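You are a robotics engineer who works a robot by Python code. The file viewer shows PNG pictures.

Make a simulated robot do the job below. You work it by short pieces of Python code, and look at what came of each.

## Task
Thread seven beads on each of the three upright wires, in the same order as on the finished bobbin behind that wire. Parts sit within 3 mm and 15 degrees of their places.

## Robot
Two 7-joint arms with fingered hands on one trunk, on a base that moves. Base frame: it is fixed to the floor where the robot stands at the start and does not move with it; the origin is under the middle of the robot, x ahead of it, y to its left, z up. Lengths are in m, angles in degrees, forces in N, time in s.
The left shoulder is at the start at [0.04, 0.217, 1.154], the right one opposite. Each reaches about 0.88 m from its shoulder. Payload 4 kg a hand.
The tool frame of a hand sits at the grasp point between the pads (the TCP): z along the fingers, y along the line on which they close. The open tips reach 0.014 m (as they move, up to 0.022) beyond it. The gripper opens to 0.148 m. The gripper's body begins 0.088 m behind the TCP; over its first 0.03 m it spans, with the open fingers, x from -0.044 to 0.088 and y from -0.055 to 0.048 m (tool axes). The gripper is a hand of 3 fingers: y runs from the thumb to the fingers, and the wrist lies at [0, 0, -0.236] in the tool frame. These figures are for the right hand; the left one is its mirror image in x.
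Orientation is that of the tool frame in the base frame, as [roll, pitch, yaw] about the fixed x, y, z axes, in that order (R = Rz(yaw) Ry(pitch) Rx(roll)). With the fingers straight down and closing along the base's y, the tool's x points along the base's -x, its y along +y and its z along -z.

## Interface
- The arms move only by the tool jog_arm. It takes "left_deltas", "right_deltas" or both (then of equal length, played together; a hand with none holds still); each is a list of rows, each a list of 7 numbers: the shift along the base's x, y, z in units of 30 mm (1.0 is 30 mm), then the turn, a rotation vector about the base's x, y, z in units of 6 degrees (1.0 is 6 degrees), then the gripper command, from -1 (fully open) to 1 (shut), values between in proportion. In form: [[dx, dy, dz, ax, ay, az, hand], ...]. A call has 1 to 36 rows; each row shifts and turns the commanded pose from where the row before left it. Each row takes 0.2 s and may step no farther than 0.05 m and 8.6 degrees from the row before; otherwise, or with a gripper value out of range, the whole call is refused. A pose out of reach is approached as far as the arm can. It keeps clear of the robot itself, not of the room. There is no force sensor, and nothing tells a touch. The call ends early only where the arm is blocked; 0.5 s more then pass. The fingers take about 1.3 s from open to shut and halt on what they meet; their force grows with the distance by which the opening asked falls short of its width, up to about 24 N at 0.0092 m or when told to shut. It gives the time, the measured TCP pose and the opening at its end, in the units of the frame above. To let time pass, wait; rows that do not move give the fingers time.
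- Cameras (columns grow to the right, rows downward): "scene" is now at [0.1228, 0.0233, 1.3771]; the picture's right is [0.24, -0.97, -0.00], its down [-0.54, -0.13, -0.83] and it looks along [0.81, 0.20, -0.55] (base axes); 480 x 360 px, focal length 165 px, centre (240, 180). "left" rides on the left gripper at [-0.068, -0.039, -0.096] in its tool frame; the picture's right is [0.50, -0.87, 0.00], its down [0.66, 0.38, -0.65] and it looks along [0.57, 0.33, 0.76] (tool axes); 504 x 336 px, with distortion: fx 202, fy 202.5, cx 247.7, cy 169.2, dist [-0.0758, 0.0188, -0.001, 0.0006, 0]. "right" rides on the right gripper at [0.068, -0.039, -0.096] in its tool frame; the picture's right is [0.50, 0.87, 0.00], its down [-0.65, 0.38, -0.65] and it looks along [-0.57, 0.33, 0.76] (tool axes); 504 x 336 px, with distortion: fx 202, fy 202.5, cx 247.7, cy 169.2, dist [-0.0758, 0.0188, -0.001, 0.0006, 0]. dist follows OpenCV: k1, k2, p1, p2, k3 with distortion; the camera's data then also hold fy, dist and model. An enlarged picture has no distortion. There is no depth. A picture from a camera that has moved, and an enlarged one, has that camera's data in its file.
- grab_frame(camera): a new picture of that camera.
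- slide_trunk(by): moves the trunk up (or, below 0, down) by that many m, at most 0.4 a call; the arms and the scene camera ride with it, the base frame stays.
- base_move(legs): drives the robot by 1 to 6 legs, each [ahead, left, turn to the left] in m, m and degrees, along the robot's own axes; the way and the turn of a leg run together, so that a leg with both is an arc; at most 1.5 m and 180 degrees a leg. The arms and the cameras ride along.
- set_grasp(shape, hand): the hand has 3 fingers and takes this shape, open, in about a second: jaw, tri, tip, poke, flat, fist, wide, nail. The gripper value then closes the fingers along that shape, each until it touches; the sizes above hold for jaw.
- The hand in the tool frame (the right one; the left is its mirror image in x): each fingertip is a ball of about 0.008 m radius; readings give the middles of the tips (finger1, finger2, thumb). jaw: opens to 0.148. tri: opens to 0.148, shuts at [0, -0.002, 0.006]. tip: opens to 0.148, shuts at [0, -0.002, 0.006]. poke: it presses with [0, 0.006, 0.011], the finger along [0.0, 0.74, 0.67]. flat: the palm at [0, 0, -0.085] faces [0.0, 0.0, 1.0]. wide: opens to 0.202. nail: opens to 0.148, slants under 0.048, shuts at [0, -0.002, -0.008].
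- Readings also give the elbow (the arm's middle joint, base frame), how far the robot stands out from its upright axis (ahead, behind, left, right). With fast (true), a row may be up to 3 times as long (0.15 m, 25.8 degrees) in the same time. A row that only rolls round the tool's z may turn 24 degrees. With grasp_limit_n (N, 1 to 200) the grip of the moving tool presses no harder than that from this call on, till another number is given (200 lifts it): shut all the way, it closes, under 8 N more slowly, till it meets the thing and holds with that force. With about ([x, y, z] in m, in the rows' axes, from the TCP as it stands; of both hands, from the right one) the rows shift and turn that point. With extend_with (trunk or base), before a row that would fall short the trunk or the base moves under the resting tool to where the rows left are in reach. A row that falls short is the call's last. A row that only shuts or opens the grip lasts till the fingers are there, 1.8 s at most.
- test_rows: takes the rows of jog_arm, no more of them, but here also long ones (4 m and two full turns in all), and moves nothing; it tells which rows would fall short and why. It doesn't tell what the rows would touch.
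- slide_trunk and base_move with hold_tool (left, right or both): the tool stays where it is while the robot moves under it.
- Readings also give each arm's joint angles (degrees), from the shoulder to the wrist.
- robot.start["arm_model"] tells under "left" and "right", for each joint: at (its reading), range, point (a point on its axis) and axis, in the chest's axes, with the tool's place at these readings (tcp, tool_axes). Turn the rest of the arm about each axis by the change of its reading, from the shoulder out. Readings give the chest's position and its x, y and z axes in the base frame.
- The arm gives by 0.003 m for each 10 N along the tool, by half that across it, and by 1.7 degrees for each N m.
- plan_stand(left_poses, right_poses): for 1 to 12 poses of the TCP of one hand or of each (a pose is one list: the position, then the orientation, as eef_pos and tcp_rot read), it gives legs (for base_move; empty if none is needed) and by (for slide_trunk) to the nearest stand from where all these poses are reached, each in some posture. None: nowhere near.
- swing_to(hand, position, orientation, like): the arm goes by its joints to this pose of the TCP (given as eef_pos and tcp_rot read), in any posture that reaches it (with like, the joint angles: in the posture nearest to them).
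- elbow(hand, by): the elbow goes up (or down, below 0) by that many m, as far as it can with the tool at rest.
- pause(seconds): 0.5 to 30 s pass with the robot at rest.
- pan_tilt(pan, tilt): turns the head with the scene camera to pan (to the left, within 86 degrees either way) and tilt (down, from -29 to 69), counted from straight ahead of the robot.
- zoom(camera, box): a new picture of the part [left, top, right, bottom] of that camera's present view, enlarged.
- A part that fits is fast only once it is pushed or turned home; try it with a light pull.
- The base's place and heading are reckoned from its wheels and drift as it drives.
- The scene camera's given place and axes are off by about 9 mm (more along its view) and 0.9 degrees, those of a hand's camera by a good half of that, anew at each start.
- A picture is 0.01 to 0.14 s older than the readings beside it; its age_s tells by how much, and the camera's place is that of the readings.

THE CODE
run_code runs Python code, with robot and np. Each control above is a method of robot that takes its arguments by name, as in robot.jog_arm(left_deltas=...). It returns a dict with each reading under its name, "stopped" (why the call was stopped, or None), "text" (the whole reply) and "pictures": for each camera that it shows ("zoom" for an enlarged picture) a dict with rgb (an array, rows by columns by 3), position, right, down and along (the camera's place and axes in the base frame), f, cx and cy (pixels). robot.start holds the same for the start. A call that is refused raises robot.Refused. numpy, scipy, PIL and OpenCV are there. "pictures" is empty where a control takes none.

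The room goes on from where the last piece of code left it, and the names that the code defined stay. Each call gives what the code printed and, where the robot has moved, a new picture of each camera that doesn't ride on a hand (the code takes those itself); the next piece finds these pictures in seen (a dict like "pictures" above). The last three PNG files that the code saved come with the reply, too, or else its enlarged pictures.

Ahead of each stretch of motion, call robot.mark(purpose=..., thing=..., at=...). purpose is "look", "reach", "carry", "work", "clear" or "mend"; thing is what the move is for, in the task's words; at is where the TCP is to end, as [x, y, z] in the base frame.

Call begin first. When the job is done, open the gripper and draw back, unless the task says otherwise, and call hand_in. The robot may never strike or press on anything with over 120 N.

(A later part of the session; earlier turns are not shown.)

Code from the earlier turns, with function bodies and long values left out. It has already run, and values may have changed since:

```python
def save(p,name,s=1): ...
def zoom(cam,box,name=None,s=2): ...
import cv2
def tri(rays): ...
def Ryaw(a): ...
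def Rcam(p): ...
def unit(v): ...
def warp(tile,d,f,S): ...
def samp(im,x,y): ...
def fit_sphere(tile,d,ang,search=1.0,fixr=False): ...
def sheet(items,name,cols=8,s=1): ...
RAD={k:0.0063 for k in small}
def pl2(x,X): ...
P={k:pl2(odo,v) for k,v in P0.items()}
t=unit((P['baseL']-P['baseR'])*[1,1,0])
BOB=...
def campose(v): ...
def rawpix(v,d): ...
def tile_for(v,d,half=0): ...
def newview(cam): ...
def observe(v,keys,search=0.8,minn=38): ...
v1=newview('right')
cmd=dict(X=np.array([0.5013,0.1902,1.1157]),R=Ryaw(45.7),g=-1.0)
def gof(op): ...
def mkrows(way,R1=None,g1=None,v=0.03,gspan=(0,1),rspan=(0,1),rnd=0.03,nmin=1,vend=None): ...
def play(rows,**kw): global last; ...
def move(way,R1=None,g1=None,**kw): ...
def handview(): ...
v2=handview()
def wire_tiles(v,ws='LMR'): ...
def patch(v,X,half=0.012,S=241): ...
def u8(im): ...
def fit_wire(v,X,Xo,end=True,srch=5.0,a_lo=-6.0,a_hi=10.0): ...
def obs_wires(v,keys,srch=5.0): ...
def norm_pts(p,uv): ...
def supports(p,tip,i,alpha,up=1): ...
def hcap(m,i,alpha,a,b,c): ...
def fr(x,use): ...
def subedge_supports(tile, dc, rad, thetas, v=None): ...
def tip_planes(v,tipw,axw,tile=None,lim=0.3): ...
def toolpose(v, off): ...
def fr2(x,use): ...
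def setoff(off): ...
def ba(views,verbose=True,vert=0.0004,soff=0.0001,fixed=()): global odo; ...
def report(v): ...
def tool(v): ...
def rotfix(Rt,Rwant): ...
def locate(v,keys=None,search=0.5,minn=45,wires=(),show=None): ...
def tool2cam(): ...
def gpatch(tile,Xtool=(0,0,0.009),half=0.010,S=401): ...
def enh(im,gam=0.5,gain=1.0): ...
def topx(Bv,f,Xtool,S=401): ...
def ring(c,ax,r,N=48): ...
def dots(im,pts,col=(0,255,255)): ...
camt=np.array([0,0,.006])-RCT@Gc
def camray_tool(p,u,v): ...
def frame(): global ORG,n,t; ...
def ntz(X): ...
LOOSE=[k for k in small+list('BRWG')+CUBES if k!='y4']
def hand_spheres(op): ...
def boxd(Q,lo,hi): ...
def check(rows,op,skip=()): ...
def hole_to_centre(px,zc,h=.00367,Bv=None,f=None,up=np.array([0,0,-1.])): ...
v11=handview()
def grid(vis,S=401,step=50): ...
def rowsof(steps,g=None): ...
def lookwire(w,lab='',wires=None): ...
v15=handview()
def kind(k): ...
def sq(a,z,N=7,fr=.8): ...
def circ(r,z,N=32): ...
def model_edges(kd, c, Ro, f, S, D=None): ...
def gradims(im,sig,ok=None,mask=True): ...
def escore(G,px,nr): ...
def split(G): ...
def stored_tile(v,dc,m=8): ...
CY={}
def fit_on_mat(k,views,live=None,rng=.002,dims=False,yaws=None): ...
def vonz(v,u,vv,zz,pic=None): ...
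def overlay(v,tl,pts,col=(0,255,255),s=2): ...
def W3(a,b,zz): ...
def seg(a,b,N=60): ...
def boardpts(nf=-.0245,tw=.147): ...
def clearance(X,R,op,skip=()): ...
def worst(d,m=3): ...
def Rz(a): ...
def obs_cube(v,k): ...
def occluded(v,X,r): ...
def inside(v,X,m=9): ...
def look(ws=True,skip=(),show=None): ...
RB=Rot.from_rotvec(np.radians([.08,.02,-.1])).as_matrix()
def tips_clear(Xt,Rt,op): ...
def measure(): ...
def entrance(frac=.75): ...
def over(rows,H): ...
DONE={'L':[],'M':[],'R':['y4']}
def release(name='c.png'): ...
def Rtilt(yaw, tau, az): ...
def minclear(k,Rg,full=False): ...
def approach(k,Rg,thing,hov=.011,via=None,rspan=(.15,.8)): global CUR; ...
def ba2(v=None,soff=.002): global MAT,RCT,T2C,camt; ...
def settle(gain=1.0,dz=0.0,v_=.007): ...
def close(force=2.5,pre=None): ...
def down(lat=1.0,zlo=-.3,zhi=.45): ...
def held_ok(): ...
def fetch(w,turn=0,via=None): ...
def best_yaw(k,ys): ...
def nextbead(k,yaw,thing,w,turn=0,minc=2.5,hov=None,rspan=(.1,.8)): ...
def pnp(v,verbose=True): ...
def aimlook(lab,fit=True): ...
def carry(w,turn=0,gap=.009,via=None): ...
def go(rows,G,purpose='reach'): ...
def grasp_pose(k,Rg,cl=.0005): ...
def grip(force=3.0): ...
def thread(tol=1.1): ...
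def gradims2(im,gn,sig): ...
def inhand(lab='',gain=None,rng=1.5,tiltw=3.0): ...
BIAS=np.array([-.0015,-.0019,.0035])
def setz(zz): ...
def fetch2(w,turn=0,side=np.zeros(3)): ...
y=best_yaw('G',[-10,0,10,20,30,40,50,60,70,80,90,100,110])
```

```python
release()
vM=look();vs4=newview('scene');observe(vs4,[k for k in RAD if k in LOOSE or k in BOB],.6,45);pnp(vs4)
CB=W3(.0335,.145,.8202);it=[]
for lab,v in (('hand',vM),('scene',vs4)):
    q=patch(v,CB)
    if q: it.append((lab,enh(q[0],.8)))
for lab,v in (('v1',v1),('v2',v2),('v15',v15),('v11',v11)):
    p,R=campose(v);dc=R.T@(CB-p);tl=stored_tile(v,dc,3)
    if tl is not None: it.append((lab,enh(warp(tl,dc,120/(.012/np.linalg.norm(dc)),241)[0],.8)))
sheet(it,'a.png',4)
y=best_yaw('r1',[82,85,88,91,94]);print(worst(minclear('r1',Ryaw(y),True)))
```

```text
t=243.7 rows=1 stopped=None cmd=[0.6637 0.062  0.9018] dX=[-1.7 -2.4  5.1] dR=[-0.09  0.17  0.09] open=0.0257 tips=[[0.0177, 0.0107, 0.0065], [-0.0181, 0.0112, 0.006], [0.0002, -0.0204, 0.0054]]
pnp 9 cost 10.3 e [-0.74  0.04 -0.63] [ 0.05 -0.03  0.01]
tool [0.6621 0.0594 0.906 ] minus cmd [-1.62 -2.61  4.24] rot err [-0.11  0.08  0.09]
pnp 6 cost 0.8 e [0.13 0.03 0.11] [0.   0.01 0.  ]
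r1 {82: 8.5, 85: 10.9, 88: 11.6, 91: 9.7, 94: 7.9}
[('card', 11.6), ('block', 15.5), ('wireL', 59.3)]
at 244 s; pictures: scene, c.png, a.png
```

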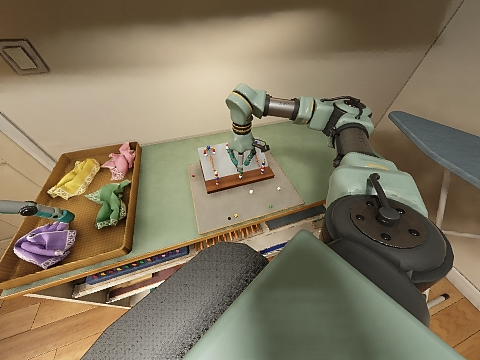

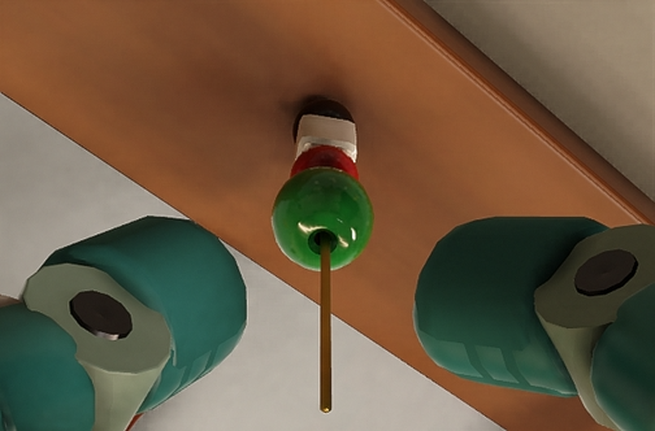

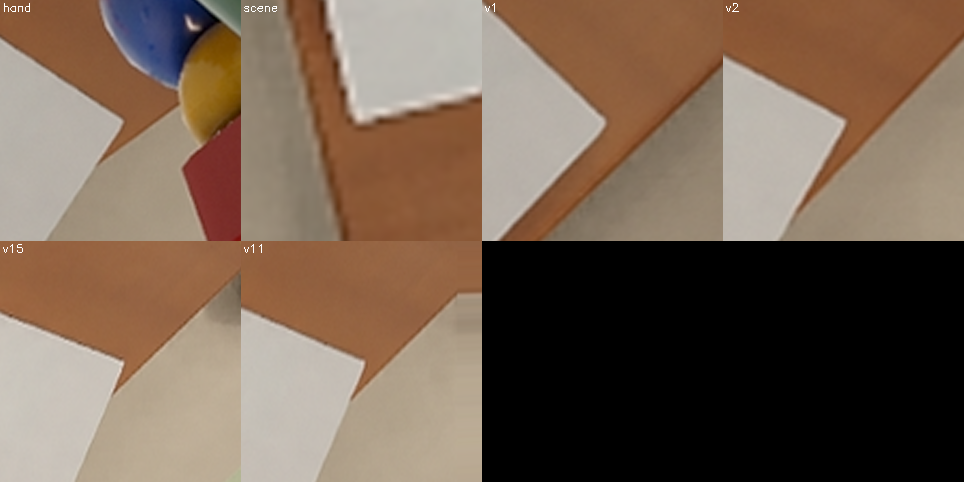

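```python
def corner_dir(v,X,live=True):
    p,R=campose(v);dc=R.T@(X-p);D=np.linalg.norm(dc)
    tl=tile_for(v,dc,8) if live else stored_tile(v,dc,3)
    if tl is None: return None
    f=120/(.012/D);im,Bv,ok=warp(tl,dc,f,241);g=cv2.GaussianBlur(im[...,2],(0,0),1.5).astype(np.float32)
    m=np.zeros((241,241),np.uint8);m[100:141,100:141]=1
    c=cv2.goodFeaturesToTrack(g,1,.1,5,mask=m,blockSize=9)
    if c is None: return None
    c=cv2.cornerSubPix(g,c,(14,14),(3,3),(3,40,.01))[0,0];return Bv@unit([c[0]-120,c[1]-120,f])
rays=[(campose(v)[0],campose(v)[1]@corner_dir(v,CB,v is vM)) for v in (vM,v1,v2,v15,v11)]
X,e=tri(rays);print(ntz(X),np.round(np.array(e)*1e3,2));P['cardL']=X
_look=look
def look(ws=True,skip=(),show=None):
    v=_look(ws,skip,show)
    if len(v['ob'])+len(v['wires'])<6 and inside(v,P['cardL']) and not occluded(v,P['cardL'],.006):
        d=corner_dir(v,P['cardL'])
        if d is not None:
            p,R=campose(v);e=np.linalg.norm(np.cross(R.T@(P['cardL']-p),d))*1e3;print(' card corner off',round(e,2))
            if e<1.5: v['ob']['cardL']=dict(d=d,n=60,ang=0);pnp(v);v['Xt'],v['Rt']=report(v)
    return v
G=grasp_pose('r1',Ryaw(87));S=cmd['X'];H=G+[0,0,.011]-BIAS
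rows,G=approach('r1',Ryaw(87),'red round bead',via=[np.r_[S[:2],.938],np.r_[(H+t*.004)[:2],.938],H+[0,0,.03]+t*.001,H],rspan=(.08,.7))
tr=robot.test_rows(right_deltas=rows)['text'];print(tr[:60])
if tr.startswith('every') and min(check(rows,.019,['r1']).values())>.004:
    v=go(rows,G);print(list(v['ob']),list(v['wires']),worst(clearance(v['Xt'],v['Rt'],.019,['r1'])));save(v['pic'],'b.png',1.6);sheet(CUR['vis'],'a.png',1,1.5)
```

```text
[0.0332 0.1453 0.8207] [0.26 0.22 0.21 0.31 0.21]
path [('wireM', 8.1), ('card', 12.3), ('block', 19.0)] end [('card', 12.2), ('block', 15.9), ('wireL', 59.6)] rows 19 max turn 7.2
every row is in reach
right fingertips at the last pose, as 
t=248.7 rows=19 stopped=None cmd=[0.6788 0.2732 0.8223] dX=[-1.2 -3.4  1.9] dR=[ 0.01 -0.13  0.1 ] open=0.02 tips=[[0.0159, 0.0087, 0.0061], [-0.0148, 0.0093, 0.0055], [-0.0002, -0.0172, 0.0062]]
pnp 2 cost 8.2 e [-0.59 -1.24  0.88] [-0.03  0.1   0.07]
tool [0.6769 0.2693 0.8245] minus cmd [-1.94 -3.87  2.21] rot err [-0.05 -0.07 -0.  ]
 card corner off 0.19
pnp 3 cost 8.8 e [-0.55 -1.35  0.96] [-0.01  0.08  0.11]
tool [0.6769 0.2692 0.8246] minus cmd [-1.91 -3.99  2.29] rot err [-0.03 -0.09  0.04]
r1 shift [-0.13 -0.05] yaw 0 [] score 162 1
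to go [ 0.28  2.04 -9.79] tips over mat [10.27 10.3  10.31]
['r1', 'Lw1', 'cardL'] [] [('card', 10.6), ('block', 16.9), ('wireL', 57.4)]
at 249 s; pictures: scene, b.png, a.png
```

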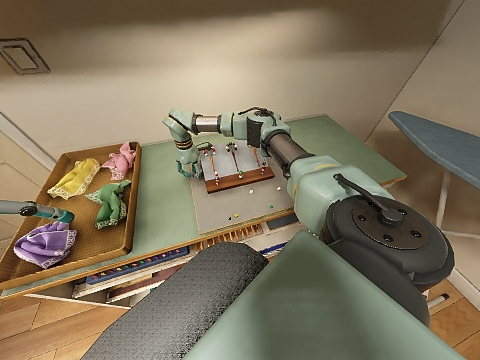

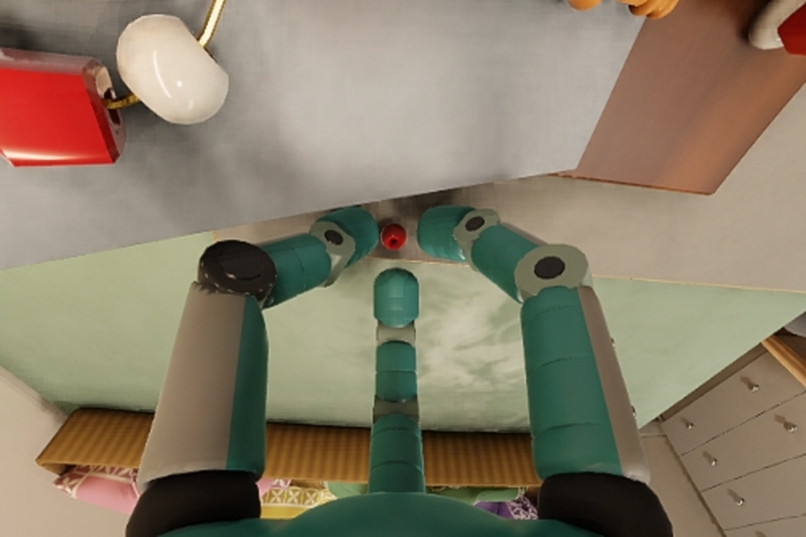

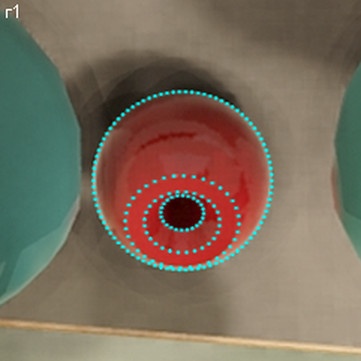

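```python
CUR['d'][1]-=.0004
fetch2('M',-42)
```

```text
t=249.7 rows=3 stopped=None cmd=[0.6791 0.2746 0.8128] dX=[-2.2 -2.9  3.6] dR=[ 0.06 -0.2   0.04] open=0.02 tips=[[0.0159, 0.0087, 0.0061], [-0.0148, 0.0093, 0.0055], [-0.0002, -0.0172, 0.0062]]
pnp 2 cost 4.5 e [ 0.01 -0.66  0.95] [-0.03  0.05  0.06]
tool [0.678  0.2702 0.8167] minus cmd [-1.04 -4.31  3.91] rot err [-0.02 -0.05 -0.07]
 card corner off 0.07
pnp 3 cost 4.6 e [ 0.03 -0.64  0.89] [-0.02  0.05  0.07]
tool [0.678  0.2703 0.8166] minus cmd [-1.03 -4.29  3.86] rot err [-0.01 -0.05 -0.06]
r1 shift [-0.03  0.  ] yaw 0 [] score 165 1
to go [-0.87  0.95 -1.87] tips over mat [2.37 2.38 2.35]
[('card', 11.2), ('block', 15.4)]
t=250.4 rows=1 stopped=None cmd=[0.6783 0.2754 0.8109] dX=[-1.  -3.8  3.2] dR=[ 0.06 -0.2   0.04] open=0.02 tips=[[0.0159, 0.0087, 0.0061], [-0.0148, 0.0093, 0.0055], [-0.0002, -0.0172, 0.0062]]
pnp 2 cost 6.2 e [-0.56 -1.23  0.49] [-0.05  0.07  0.06]
tool [0.6772 0.2712 0.815 ] minus cmd [-1.1  -4.14  4.06] rot err [-0.04 -0.1  -0.05]
 card corner off 0.09
pnp 3 cost 6.3 e [-0.52 -1.24  0.45] [-0.04  0.06  0.08]
tool [0.6772 0.2712 0.8149] minus cmd [-1.08 -4.15  4.02] rot err [-0.03 -0.11 -0.03]
r1 shift [-0.02 -0.06] yaw 0 [] score 164 1
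to go [-0.1  -0.06 -0.16] tips over mat [0.66 0.66 0.66]
[('card', 12.4), ('block', 16.0)]
t=251.6 rows=1 stopped=None cmd=[0.6783 0.2754 0.8109] dX=[-0.8 -3.5  3.3] dR=[ 0.06 -0.2   0.04] open=0.0066 tips=[[0.01, 0.006, 0.0055], [-0.0108, 0.0056, 0.0048], [0.0005, -0.0105, 0.0055]]
pnp 1 cost 1.6 e [ 0.1  -0.76 -0.29] [-0.02  0.   -0.01]
tool [0.6783 0.272  0.8144] minus cmd [-0.07 -3.4   3.46] rot err [-0.02 -0.16 -0.11]
 card corner off 1.05
pnp 2 cost 3.9 e [-0.34 -1.17  0.44] [-0.04  0.04  0.03]
tool [0.6777 0.2715 0.8151] minus cmd [-0.62 -3.89  4.19] rot err [-0.05 -0.12 -0.07]
before [ 0.15  0.35 10.1 ]
in hand [-0.15  1.18 10.1 ] axis [-0.02  0.02 -1.  ] tilt 1.7 x [-0.57 -0.68  0.12  0.16 -0.  ] score 89 tips mid [-0.1  0.4  5.3]
path [('wireM', 14.2), ('card', 15.1), ('block', 19.8)]
t=256.8 rows=19 stopped=None cmd=[0.6654 0.0614 0.9263] dX=[-0.4 -0.3  6.2] dR=[-0.16  0.16 -0.06] open=0.005 tips=[[0.01, 0.006, 0.0055], [-0.0108, 0.0056, 0.0048], [0.0005, -0.0105, 0.0055]]
pnp 9 cost 9.1 e [-0.6  -0.55 -0.13] [-0.02 -0.04 -0.06]
tool [0.6643 0.0601 0.9322] minus cmd [-1.06 -1.38  5.9 ] rot err [-0.14  0.21 -0.04]
 wire line off -0.05
in hand [ 0.04  1.24 10.63] axis [-0.    0.03 -1.  ] tilt 1.6 x [-0.14  0.52  0.06 -0.14  0.04] score 81 tips mid [-0.1  0.4  5.3]
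tip top - entrance [ -0.24  -0.46 -10.88]
at 257 s; pictures: scene, a.png
```

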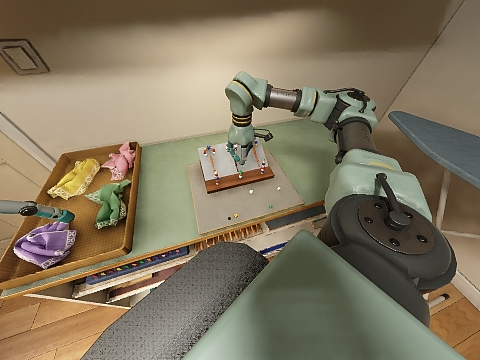

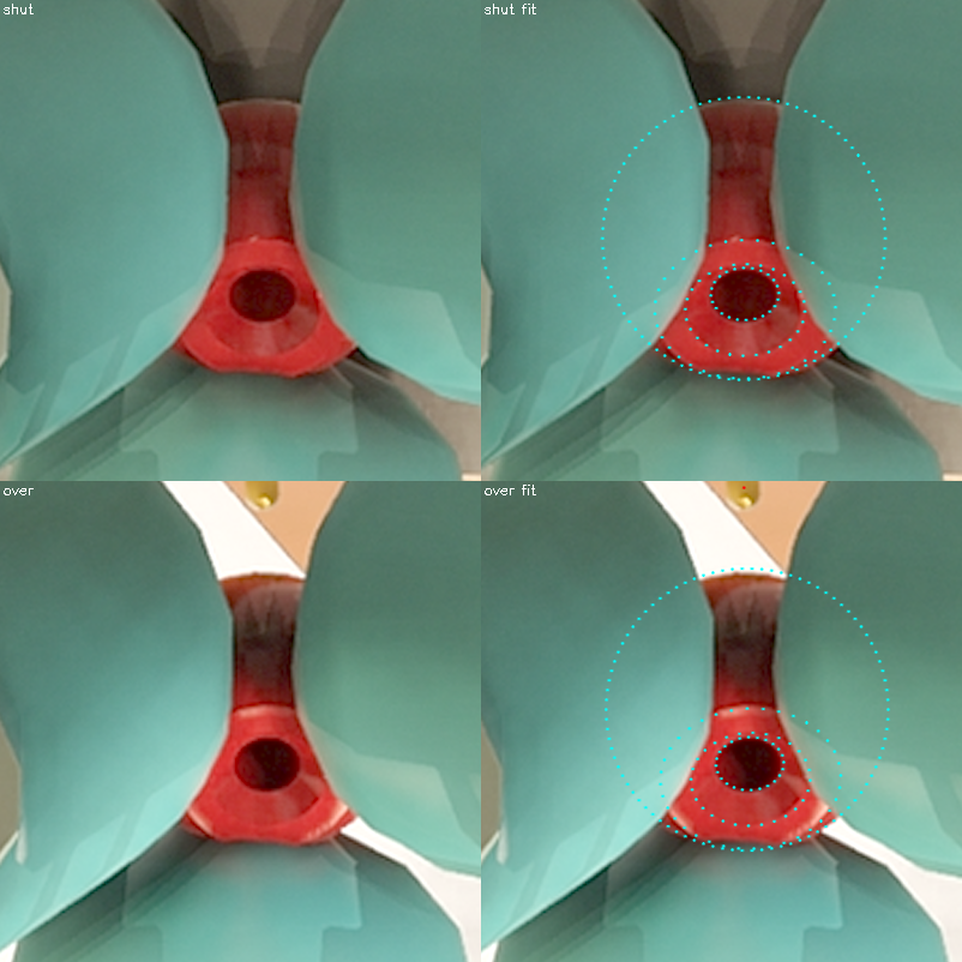

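```python
sheet(thread(),'a.png',2,1.0)
```

```text
t=257.7 rows=3 stopped=None cmd=[0.6655 0.0614 0.9183] dX=[-0.8 -0.4  3.5] dR=[-0.16  0.16 -0.06] open=0.0049 tips=[[0.0102, 0.0051, 0.0058], [-0.0101, 0.0065, 0.0068], [0.0005, -0.0105, 0.0055]]
pnp 11 cost 14.9 e [-1.36 -0.02 -0.01] [ 0.03 -0.02  0.04]
tool [0.6641 0.0604 0.9225] minus cmd [-1.34 -0.95  4.24] rot err [-0.12  0.22 -0.03]
 wire line off -0.09
in hand [-0.16  1.1  10.63] axis [-0.01  0.06 -1.  ] tilt 3.4 x [ 0.22 -0.1   0.2   0.07  0.02] score 74 tips mid [0.2 0.4 6. ]
tip top - entrance [-0.31 -0.79 -1.24]
t=259.1 rows=4 stopped=None cmd=[0.6653 0.0609 0.9058] dX=[-0.8 -0.7  5.1] dR=[-0.16  0.16 -0.06] open=0.0056 tips=[[0.0102, 0.0051, 0.0058], [-0.0099, 0.0048, 0.0058], [0.0005, -0.0105, 0.0055]]
pnp 10 cost 15.5 e [0.75 0.93 0.28] [ 0.03 -0.01  0.02]
tool [0.6644 0.0595 0.9111] minus cmd [-0.86 -1.4   5.25] rot err [-0.1   0.19 -0.07]
 wire line off -0.06
in hand [-0.24  1.06 10.63] axis [-0.01  0.06 -1.  ] tilt 3.5 x [ 0.07 -0.05  0.02 -0.02  0.21] score 66 tips mid [ 0.3 -0.2  5.7]
tip top - entrance [-0.74  0.1  10.22]
at 259 s; pictures: scene, a.png
```

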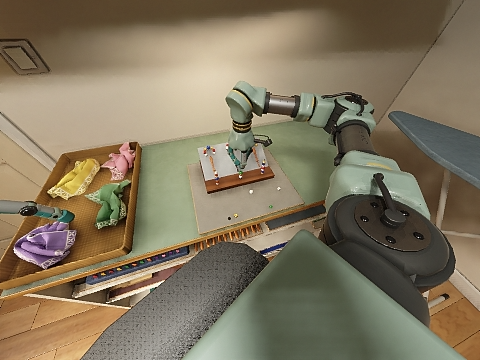

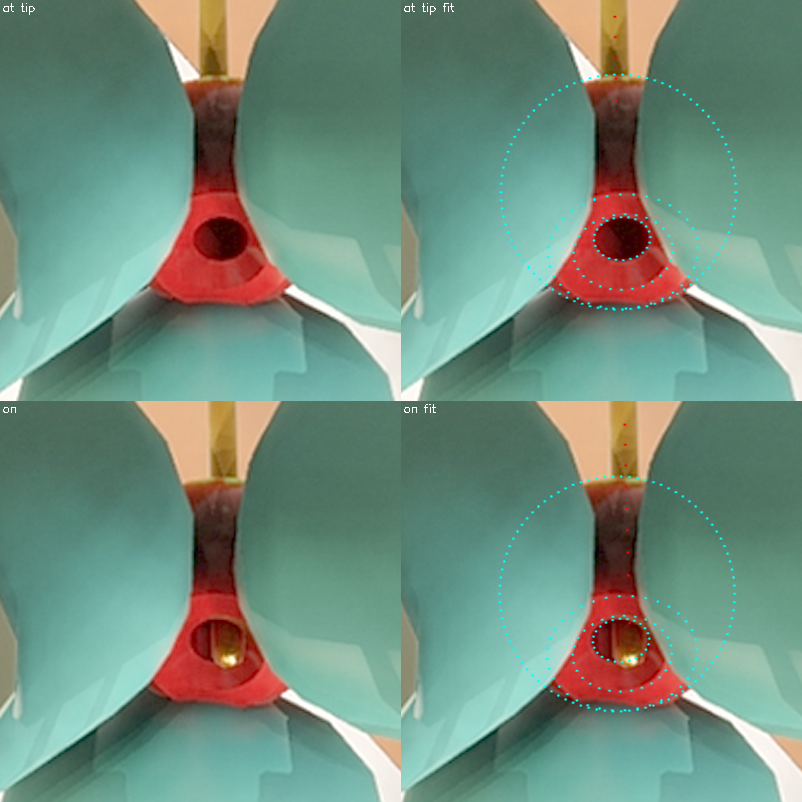

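```python
release()
print(worst(minclear('wc2',Ryaw(32),True)),CY['wc2']);nextbead('wc2',32,'white cube bead','M')
```

```text
t=260.3 rows=1 stopped=None cmd=[0.6653 0.0609 0.9058] dX=[-1.3 -0.8  4.7] dR=[-0.16  0.16 -0.06] open=0.0215 tips=[[0.0155, 0.009, 0.0061], [-0.016, 0.0095, 0.0062], [0.0003, -0.0183, 0.0057]]
[('block', 32.1), ('wireR', 32.7), ('g', 55.9)] 31.741040803923482
path [('wireM', 8.7), ('wireR', 32.7), ('block', 38.1)] end [('block', 32.1), ('wireR', 32.7), ('g', 55.9)] rows 12 max turn 2.3
t=263.2 rows=12 stopped=None cmd=[ 0.6311 -0.0993  0.8223] dX=[-1.2 -0.7  3.8] dR=[0.04 0.17 0.1 ] open=0.0216 tips=[[0.0163, 0.0105, 0.0061], [-0.016, 0.0095, 0.0062], [0.0003, -0.0183, 0.0057]]
pnp 4 cost 2.9 e [-0.56 -0.62  0.05] [-0.07  0.03  0.04]
tool [ 0.6304 -0.1015  0.8264] minus cmd [-0.67 -2.23  4.09] rot err [0.12 0.15 0.11]
 card corner off 0.17
pnp 5 cost 3.2 e [-0.54 -0.61 -0.05] [-0.05  0.02  0.06]
tool [ 0.6304 -0.1014  0.8263] minus cmd [-0.66 -2.17  4.04] rot err [0.14 0.14 0.13]
wc2 shift [-0.03  0.07] yaw 33.2 [] score 151 1
to go [ -0.87   0.34 -11.54] tips over mat [12.09 12.08 11.95]
t=264.4 rows=3 stopped=None cmd=[ 0.6303 -0.099   0.811 ] dX=[-1.2 -1.4  3.5] dR=[0.17 0.27 0.13] open=0.0216 tips=[[0.0163, 0.0105, 0.0061], [-0.016, 0.0095, 0.0062], [0.0003, -0.0183, 0.0057]]
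pnp 2 cost 1.2 e [-0.58 -0.05 -0.07] [ 0.03  0.06 -0.01]
tool [ 0.6283 -0.1021  0.8152] minus cmd [-2.06 -3.16  4.17] rot err [0.18 0.24 0.07]
 card corner off 0.55
pnp 3 cost 2.9 e [-0.59 -0.15 -0.32] [ 0.12 -0.    0.03]
tool [ 0.6283 -0.102   0.8151] minus cmd [-2.02 -3.06  4.08] rot err [0.27 0.17 0.11]
wc2 shift [0.03 0.04] yaw 32.5 [] score 160 1
to go [ 1.26  0.99 -0.34] tips over mat [0.85 0.87 0.8 ]
[('block', 33.6), ('wireR', 34.2)]
t=264.9 rows=1 stopped=None cmd=[ 0.6314 -0.0981  0.8107] dX=[-2.6 -3.5  2.9] dR=[0.17 0.27 0.13] open=0.0218 tips=[[0.0163, 0.0105, 0.0061], [-0.016, 0.0095, 0.0062], [0.0003, -0.0183, 0.0057]]
pnp 2 cost 0.6 e [-0.35 -0.3   0.02] [0.01 0.04 0.03]
tool [ 0.6294 -0.1008  0.8143] minus cmd [-2.03 -2.7   3.59] rot err [0.28 0.3  0.17]
 card corner off 0.28
pnp 3 cost 1.1 e [-0.46 -0.41  0.01] [ 0.04 -0.01  0.02]
tool [ 0.6294 -0.1009  0.8143] minus cmd [-2.05 -2.76  3.65] rot err [0.32 0.26 0.16]
wc2 shift [-0.  0.] yaw 32.6 [] score 158 1
to go [ 0.22 -0.15  0.43] tips over mat [ 0.1  0.1 -0. ]
[('block', 32.0), ('wireR', 32.8)]
t=266.2 rows=2 stopped=None cmd=[ 0.6315 -0.0982  0.8113] dX=[-2.6 -2.1  4.3] dR=[0.31 0.24 0.13] open=0.0088 tips=[[0.011, 0.0063, 0.0054], [-0.0106, 0.0061, 0.0056], [0.0007, -0.0116, 0.0059]]
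pnp 1 cost 1.0 e [-0.48 -0.19  0.02] [-0.01  0.03  0.07]
tool [ 0.6301 -0.0996  0.815 ] minus cmd [-1.46 -1.36  3.67] rot err [0.34 0.21 0.28]
 card corner off 0.32
pnp 2 cost 1.4 e [-0.49 -0.49  0.13] [-0.02  0.05  0.03]
tool [ 0.6301 -0.0999  0.8151] minus cmd [-1.44 -1.7   3.76] rot err [0.33 0.23 0.24]
before [ 0.83 -0.93  9.56]
in hand [-0.35  0.3   9.56] axis [-0.02 -0.   -1.  ] tilt 1.1 x [-0.46 -1.65 -0.02  0.12  0.32] score 86 tips mid [0.4 0.3 5.6]
path [('wireM', 14.2), ('wireR', 30.4), ('block', 33.6)]
t=269.5 rows=14 stopped=None cmd=[0.6646 0.0619 0.9263] dX=[-1.3 -1.6  3.8] dR=[ 0.11 -0.    0.03] open=0.0088 tips=[[0.0101, 0.0077, 0.0053], [-0.0106, 0.0061, 0.0056], [0.0007, -0.0116, 0.0059]]
pnp 8 cost 9.0 e [ 0.83  0.3  -0.79] [-0.03 -0.03 -0.06]
tool [0.6628 0.0598 0.9314] minus cmd [-1.78 -2.09  5.1 ] rot err [ 0.19 -0.05  0.13]
 wire line off 0.07
in hand [-0.34  1.36  9.56] axis [-0.03  0.05 -1.  ] tilt 3.2 x [-0.91 -0.53  0.32  0.08 -0.1 ] score 86 tips mid [0.1 0.7 5.6]
tip top - entrance [  0.69  -0.51 -10.6 ]
at 269 s; pictures: scene, c.png, a.png
```

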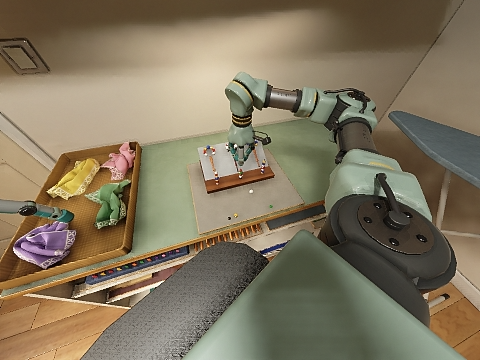

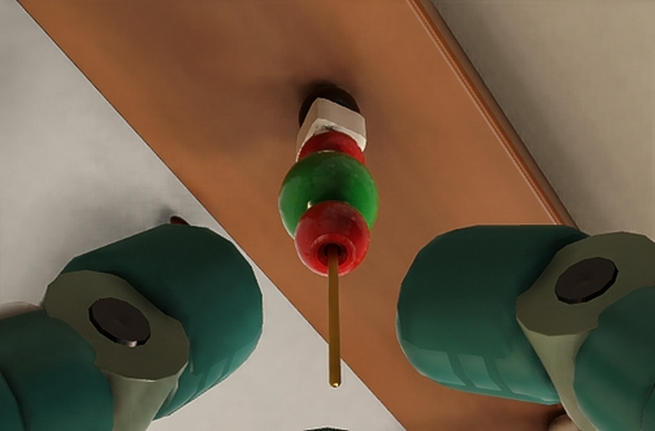

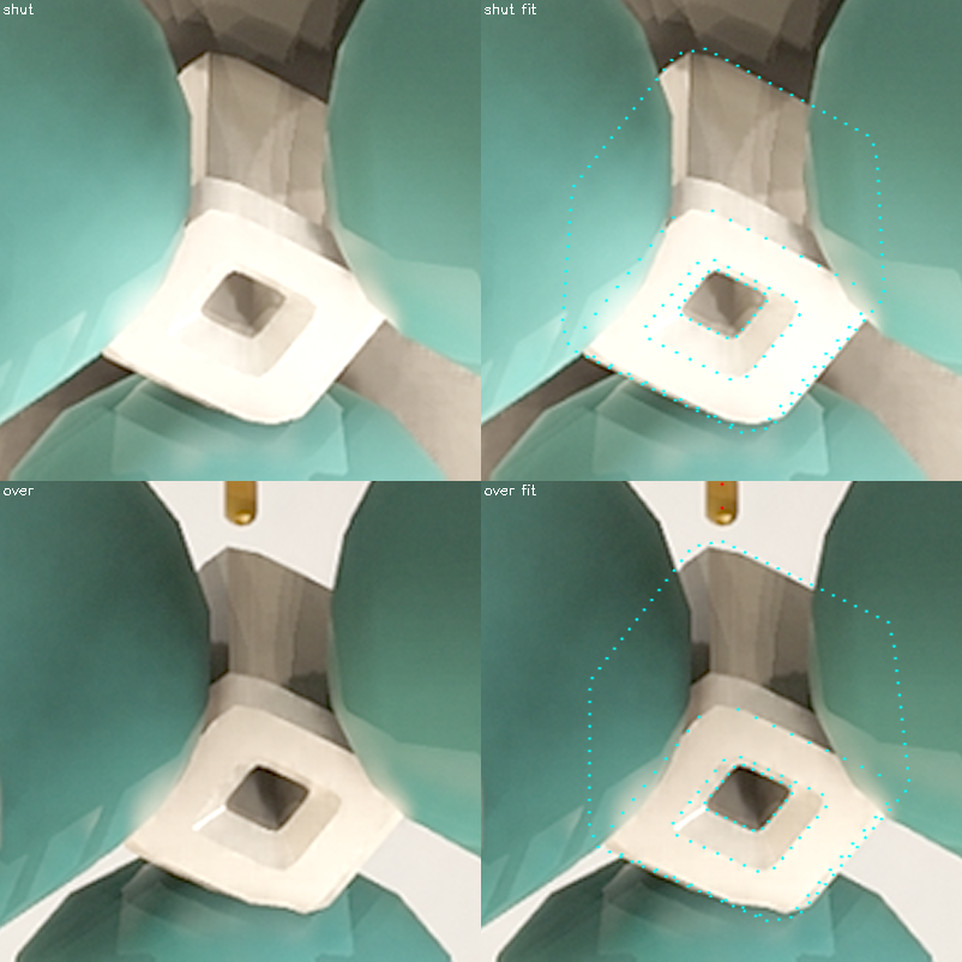

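```python
EM=np.array([-.0014,-.0019,.0042])
sheet(thread(),'a.png',2,1.0)
```

```text
t=270.4 rows=3 stopped=None cmd=[0.6651 0.0612 0.9178] dX=[-1.7 -0.4  5. ] dR=[ 0.25 -0.03  0.03] open=0.0088 tips=[[0.0101, 0.0077, 0.0053], [-0.0106, 0.0061, 0.0056], [0.0007, -0.0116, 0.0059]]
pnp 8 cost 6.4 e [0.77 0.51 0.15] [-0.   -0.05  0.08]
tool [0.6627 0.06   0.9232] minus cmd [-2.39 -1.19  5.38] rot err [ 0.23 -0.09  0.08]
 wire line off 0.08
in hand [-0.32  1.33  9.56] axis [-0.03  0.05 -1.  ] tilt 3.0 x [ 0.01  0.03 -0.   -0.03  0.09] score 86 tips mid [0.1 0.7 5.6]
tip top - entrance [ 0.8  -0.75 -2.42]
t=271.0 rows=1 stopped=None cmd=[0.6658 0.0606 0.9171] dX=[-1.8 -1.   3.5] dR=[ 0.25 -0.03  0.03] open=0.0088 tips=[[0.0101, 0.0077, 0.0053], [-0.0106, 0.0061, 0.0056], [0.0007, -0.0116, 0.0059]]
pnp 9 cost 10.7 e [-1.09  0.07  0.14] [-0.04 -0.03  0.01]
tool [0.664  0.0593 0.9214] minus cmd [-1.73 -1.23  4.27] rot err [ 0.18 -0.01  0.12]
 wire line off -0.02
in hand [-0.16  1.38  9.56] axis [-0.06  0.04 -1.  ] tilt 4.1 x [-0.13  0.11 -0.07  0.24 -0.06] score 84 tips mid [0.1 0.7 5.6]
tip top - entrance [-0.18  0.01 -0.61]
t=272.5 rows=4 stopped=None cmd=[0.6657 0.0606 0.9042] dX=[-1.4 -1.7  4. ] dR=[ 0.25 -0.03  0.03] open=0.0093 tips=[[0.0101, 0.0077, 0.0053], [-0.0108, 0.0071, 0.0055], [-0.0001, -0.0106, 0.0052]]
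 dropped {'Ly2': np.float64(0.6)}
pnp 7 cost 5.6 e [ 0.16  1.11 -0.41] [-0.02 -0.08  0.06]
tool [0.6641 0.0583 0.9091] minus cmd [-1.59 -2.24  4.88] rot err [ 0.28 -0.06  0.12]
in hand [-0.32  1.87  9.56] axis [-0.06  0.07 -1.  ] tilt 5.5 x [-0.34 -0.38  0.26 -0.01  0.02] score 93 tips mid [-0.3  1.4  5.3]
tip top - entrance [-0.19  0.63 11.69]
at 272 s; pictures: scene, a.png
```

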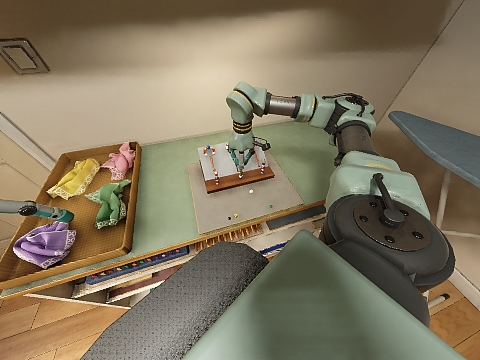

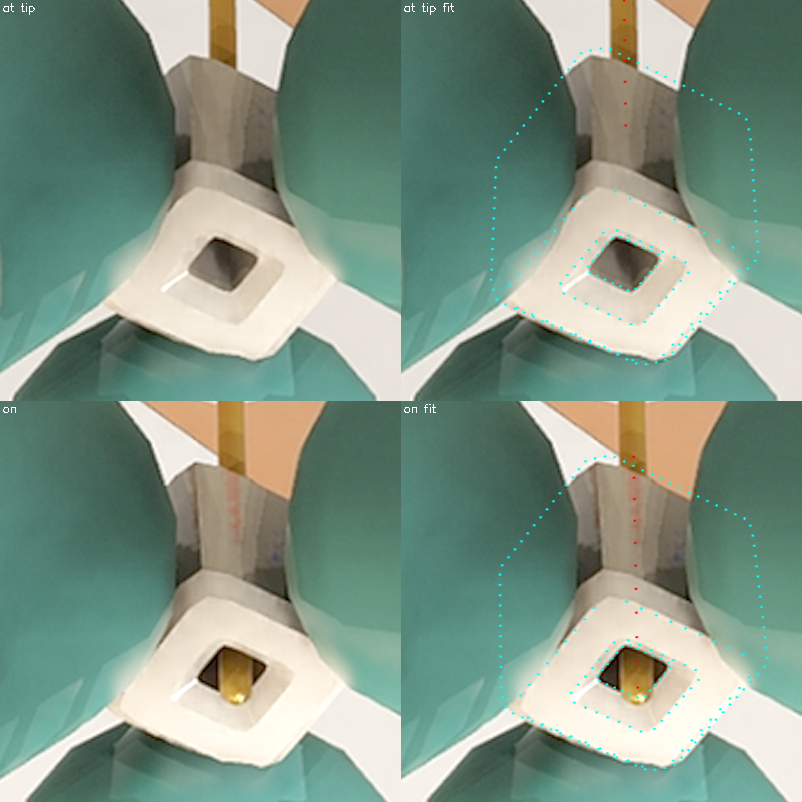

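```python
release()
y=best_yaw('k2',[80,85,90,95]);print(worst(minclear('k2',Ryaw(y),True)))
rows,G=approach('k2',Ryaw(y),'black round bead',hov=.012,rspan=(.08,.8));tr=robot.test_rows(right_deltas=rows)['text'];print(tr[:40])
if tr.startswith('every') and min(check(rows,.019,['k2']).values())>.004:
    v=go(rows,G);print(list(v['ob']),list(v['wires']),worst(clearance(v['Xt'],v['Rt'],.019,['k2'])));save(v['pic'],'b.png',1.6);sheet(CUR['vis'],'a.png',1,1.5)
```

```text
t=273.5 rows=1 stopped=None cmd=[0.6657 0.0606 0.9042] dX=[-1.5 -1.7  4. ] dR=[ 0.25 -0.03  0.03] open=0.0229 tips=[[0.0152, 0.0104, 0.006], [-0.0162, 0.0097, 0.0064], [-0.0009, -0.0184, 0.0053]]
k2 {80: 3.6, 85: 5.2, 90: 5.7, 95: 4.1}
[('yc', 5.7), ('block', 82.7), ('wireL', 90.8)]
path [('wireM', 7.8), ('yc', 11.0), ('wireR', 55.0)] end [('yc', 5.7), ('block', 82.7), ('wireL', 90.8)] rows 17 max turn 7.1
every row is in reach
right fingertips a
t=277.6 rows=17 stopped=None cmd=[0.4828 0.0914 0.8233] dX=[-1.5 -2.1  4.6] dR=[0.12 0.08 0.  ] open=0.0194 tips=[[0.0153, 0.0092, 0.0063], [-0.016, 0.0089, 0.0059], [-0.0003, -0.0182, 0.0062]]
pnp 1 cost 0.9 e [ 0.42 -0.33 -0.24] [-0.03 -0.03 -0.01]
tool [0.4825 0.0892 0.8275] minus cmd [-0.38 -2.19  4.19] rot err [ 0.11 -0.04 -0.08]
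k2 shift [ 0.05 -0.04] yaw 0 [] score 147 1
to go [ -1.07   0.25 -12.69] tips over mat [13.14 13.24 13.19]
['yc'] [] [('yc', 10.6), ('block', 87.8), ('wireL', 91.6)]
at 278 s; pictures: scene, c.png, b.png, a.png
```

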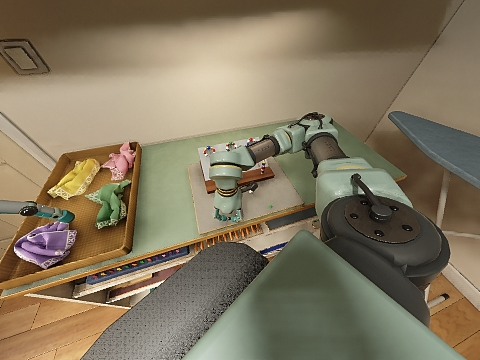

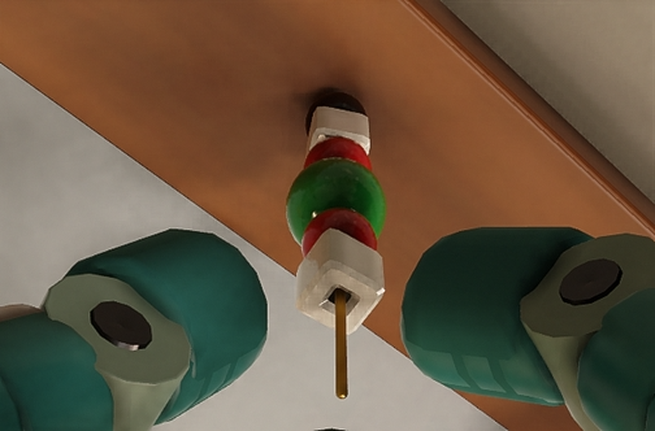

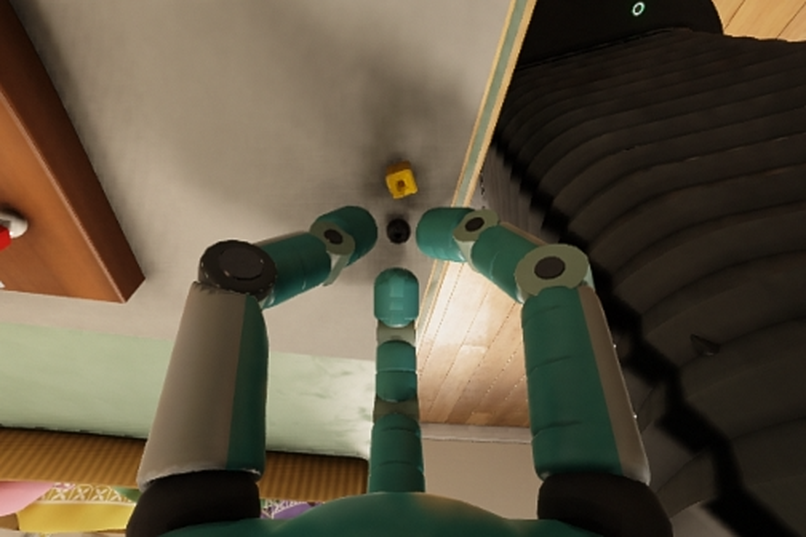

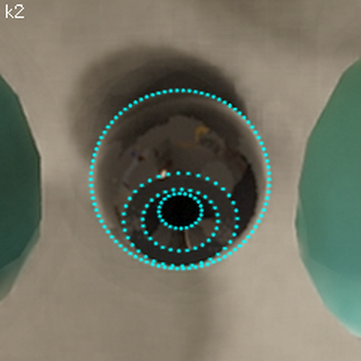

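```python
def blend():
    v=CUR['v'];dz=.5*(last['right_eef_pos'][2]+.00045-v['Xt'][2]);u=unit(campose(v)[0]-P[CUR['k']]);CUR['d']=CUR['d']-u/u[2]*dz;print('blended to go',(CUR['d']*1e3).round(2))
blend();settle(.85,.0002,.007);blend()
d=CUR['d']*1e3
if not(np.hypot(*d[:2])<1.1 and -1.3<d[2]<.7): settle(.85,0,.007);blend();d=CUR['d']*1e3
if np.hypot(*d[:2])<1.2 and -1.3<d[2]<.7: sheet([(a,cv2.resize(b,(401,401))) for a,b in CUR['vis']*2]+grip(),'a.png',2,1.2)
```

```text
blended to go [ -1.23   0.51 -13.14]
t=278.5 rows=3 stopped=None cmd=[0.4818 0.0918 0.8103] dX=[-0.2 -0.6  4. ] dR=[ 0.31  0.06 -0.18] open=0.0194 tips=[[0.0153, 0.0092, 0.0063], [-0.016, 0.0089, 0.0059], [-0.0003, -0.0182, 0.0062]]
pnp 2 cost 0.6 e [ 0.11 -0.38 -0.26] [-0.03 -0.01  0.  ]
tool [0.4812 0.09   0.8148] minus cmd [-0.57 -1.82  4.49] rot err [ 0.35 -0.01 -0.2 ]
k2 shift [ 0.07 -0.21] yaw 0 [] score 145 1
to go [ 0.24 -0.76 -0.06] tips over mat [0.5  0.63 0.55]
[('yc', 6.0), ('block', 82.8)]
blended to go [ 0.25 -0.79 -0.02]
t=279.6 rows=1 stopped=None cmd=[0.4818 0.0918 0.8103] dX=[-0.4 -0.4  4.1] dR=[ 0.31  0.06 -0.18] open=0.006 tips=[[0.0105, 0.0064, 0.0067], [-0.0096, 0.0053, 0.0061], [0.0007, -0.0102, 0.0057]]
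pnp 1 cost 0.5 e [ 0.15 -0.39 -0.21] [-0.03 -0.01  0.  ]
tool [0.481  0.0902 0.8149] minus cmd [-0.74 -1.6   4.56] rot err [ 0.38 -0.03 -0.17]
before [ 0.82 -0.6   9.9 ]
in hand [0.28 0.71 9.9 ] axis [-0.03  0.02 -1.  ] tilt 1.9 x [-0.86 -1.14  0.1   0.17 -0.01] score 75 tips mid [0.5 0.5 6.2]
at 280 s; pictures: scene, a.png
```

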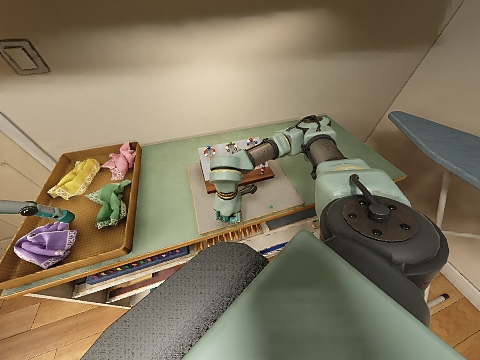

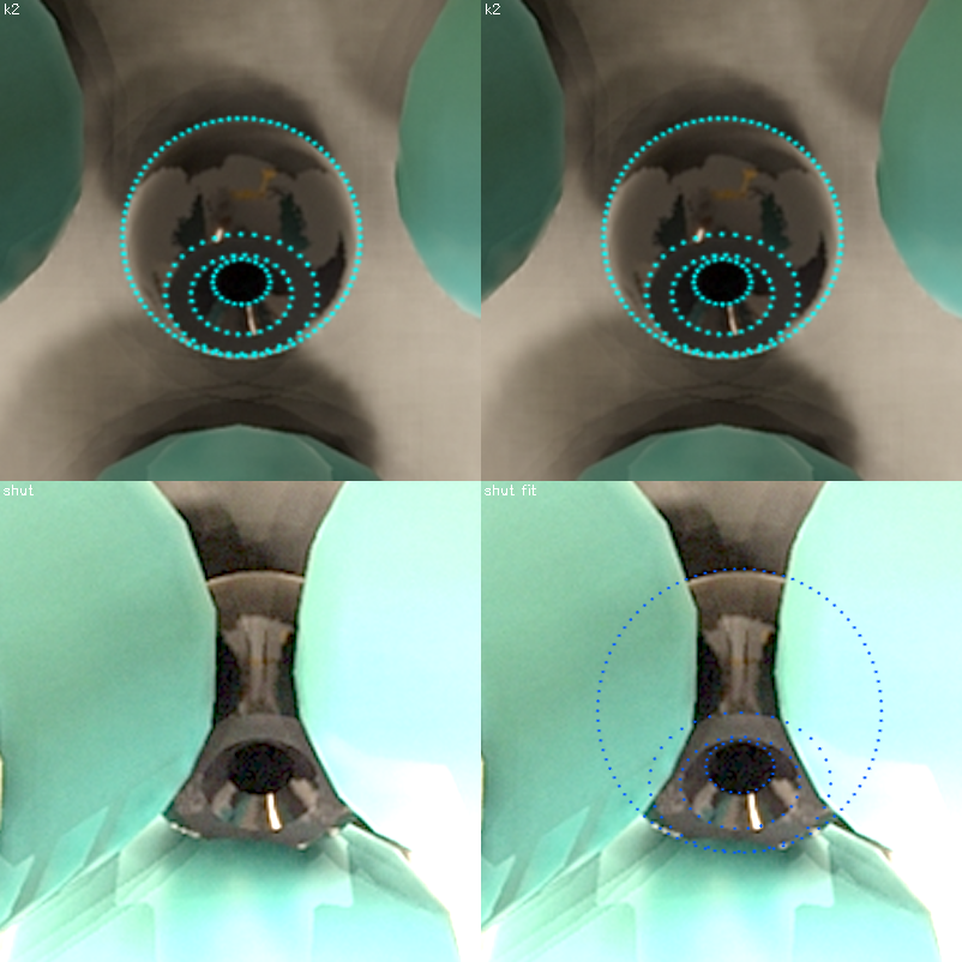

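```python
u=unit(CUR['c']-camt);CUR['c']=CUR['c']+u*(.01015-CUR['c'][2])/u[2]
rows,H=carry('M',-42);sheet(over(rows,H),'a.png',2,1.2)
```

```text
path [('yc', 6.0), ('wireM', 14.2), ('wireL', 62.1)]
t=283.7 rows=17 stopped=None cmd=[0.6654 0.0619 0.9263] dX=[-0.4 -2.   5. ] dR=[ 0.07 -0.24  0.32] open=0.0069 tips=[[0.0108, 0.0056, 0.0048], [-0.0096, 0.0053, 0.0061], [0.0007, -0.0102, 0.0057]]
pnp 10 cost 13.9 e [-0.43 -0.68  1.14] [-0.08  0.08 -0.05]
tool [0.6648 0.0594 0.9315] minus cmd [-0.55 -2.49  5.18] rot err [ 0.03 -0.22  0.26]
 wire line off -0.01
in hand [0.24 1.21 9.75] axis [-0.07 -0.03 -1.  ] tilt 4.4 x [-0.4  -0.4  -0.28  0.28  0.27] score 64 tips mid [0.6 0.2 5.5]
tip top - entrance [ -0.39   0.44 -11.08]
at 284 s; pictures: scene, a.png
```

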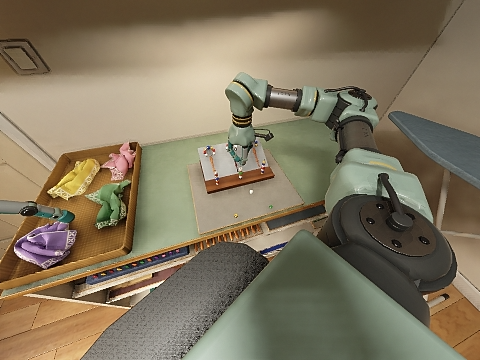

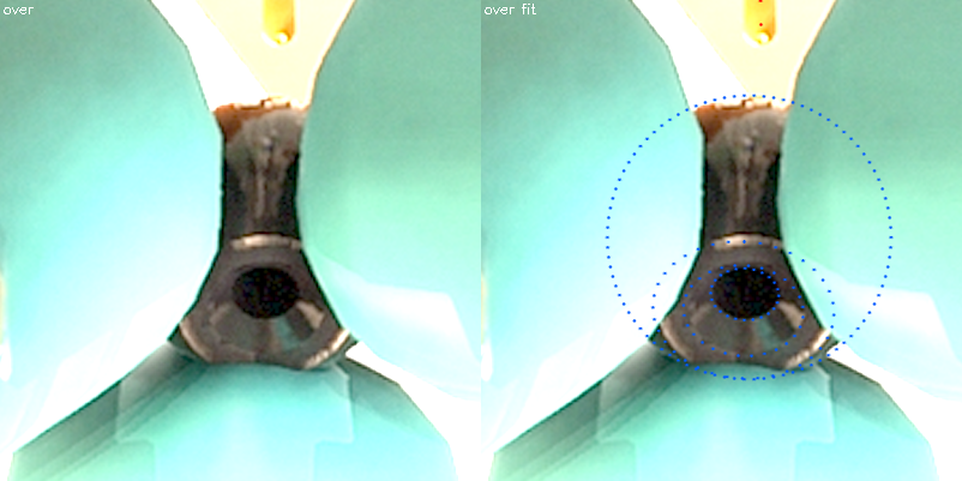

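```python
setz(.01005);sheet(thread(),'a.png',2,1.0)
```

```text
[ 0.0504  1.3233 10.05  ] [ -0.4253   0.2208 -10.7842]
t=284.7 rows=3 stopped=None cmd=[0.6655 0.0618 0.9177] dX=[-1.9 -0.3  3.2] dR=[ 0.07 -0.24  0.32] open=0.0069 tips=[[0.0108, 0.0056, 0.0048], [-0.0096, 0.0053, 0.0061], [0.0007, -0.0102, 0.0057]]
pnp 9 cost 14.4 e [-0.77  0.9   1.08] [ 0.05  0.02 -0.08]
tool [0.664  0.0603 0.9221] minus cmd [-1.45 -1.46  4.37] rot err [ 0.07 -0.2   0.33]
in hand [-0.04  1.14 10.05] axis [-0.06  0.   -1.  ] tilt 3.2 x [ 0.2   0.02  0.2  -0.12 -0.  ] score 63 tips mid [0.6 0.2 5.5]
tip top - entrance [ 0.04 -0.57 -1.37]
t=286.0 rows=4 stopped=None cmd=[0.6655 0.0614 0.9051] dX=[-2.1 -1.2  5.3] dR=[ 0.07 -0.24  0.32] open=0.0066 tips=[[0.0098, 0.0053, 0.0047], [-0.0096, 0.0053, 0.0061], [0.0007, -0.0102, 0.0057]]
pnp 8 cost 10.0 e [-0.29 -0.48 -0.42] [-0.04 -0.12 -0.04]
tool [0.6633 0.0592 0.9098] minus cmd [-2.24 -2.2   4.69] rot err [ 0.08 -0.19  0.29]
in hand [-0.05  1.13 10.05] axis [-0.03 -0.02 -1.  ] tilt 2.2 x [ 0.02 -0.   -0.18 -0.16  0.01] score 59 tips mid [0.3 0.1 5.5]
tip top - entrance [ 0.8   0.38 10.92]
at 286 s; pictures: scene, a.png
```

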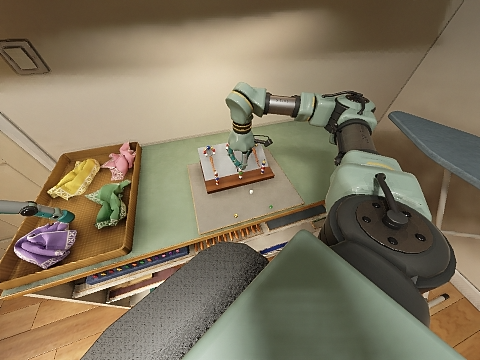

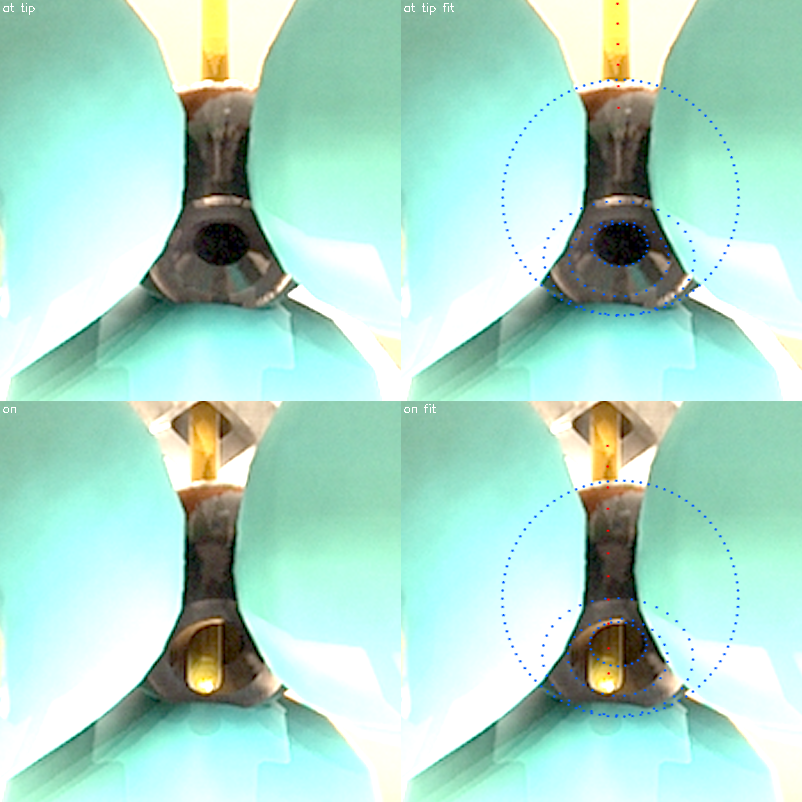

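```python
release(None)
S=cmd['X'];E=np.array([0.57,-0.09,1.0])
robot.mark(purpose='clear',thing='the three threaded wires',at=[float(x) for x in E])
rows=mkrows([np.r_[S[:2],.96],E],RB@Ryaw(25),-1.0,v=.035,gspan=(.4,1.0),rspan=(.25,1.0));print(worst(check(rows,.022)),robot.test_rows(right_deltas=rows)['text'][:30])
play(rows)
zoom('scene',[196,134,280,197],'a.png');v=handview();save(v['pic'],'b.png',2);zoom('scene',[180,130,310,240],'c.png');print(DONE)
```

```text
t=287.1 rows=1 stopped=None cmd=[0.6655 0.0614 0.9051] dX=[-2.7 -1.4  4.4] dR=[ 0.07 -0.24  0.32] open=0.0204 tips=[[0.0162, 0.0092, 0.0063], [-0.0178, 0.0084, 0.0061], [-0.0001, -0.0182, 0.0059]]
[('wireM', 5.9), ('card', 58.5), ('wireR', 61.7)] every row is in reach
right fi
t=289.8 rows=10 stopped=None cmd=[ 0.57 -0.09  1.  ] dX=[-3.3 -1.5  4.7] dR=[ 0.11  0.29 -0.  ] open=0.135 tips=[[0.0691, 0.0402, 0.0057], [-0.07, 0.0403, 0.0057], [0.0003, -0.0811, 0.006]]
{'L': ['w1', 'rc1', 'y2', 'B', 'y1', 'rc2', 'w2'], 'M': ['k1', 'wc1', 'r2', 'G', 'r1', 'wc2', 'k2'], 'R': ['y4', 'bc1', 'w3', 'R', 'w4', 'bc2', 'y3']}
at 290 s; pictures: scene, a.png, b.png, c.png
```

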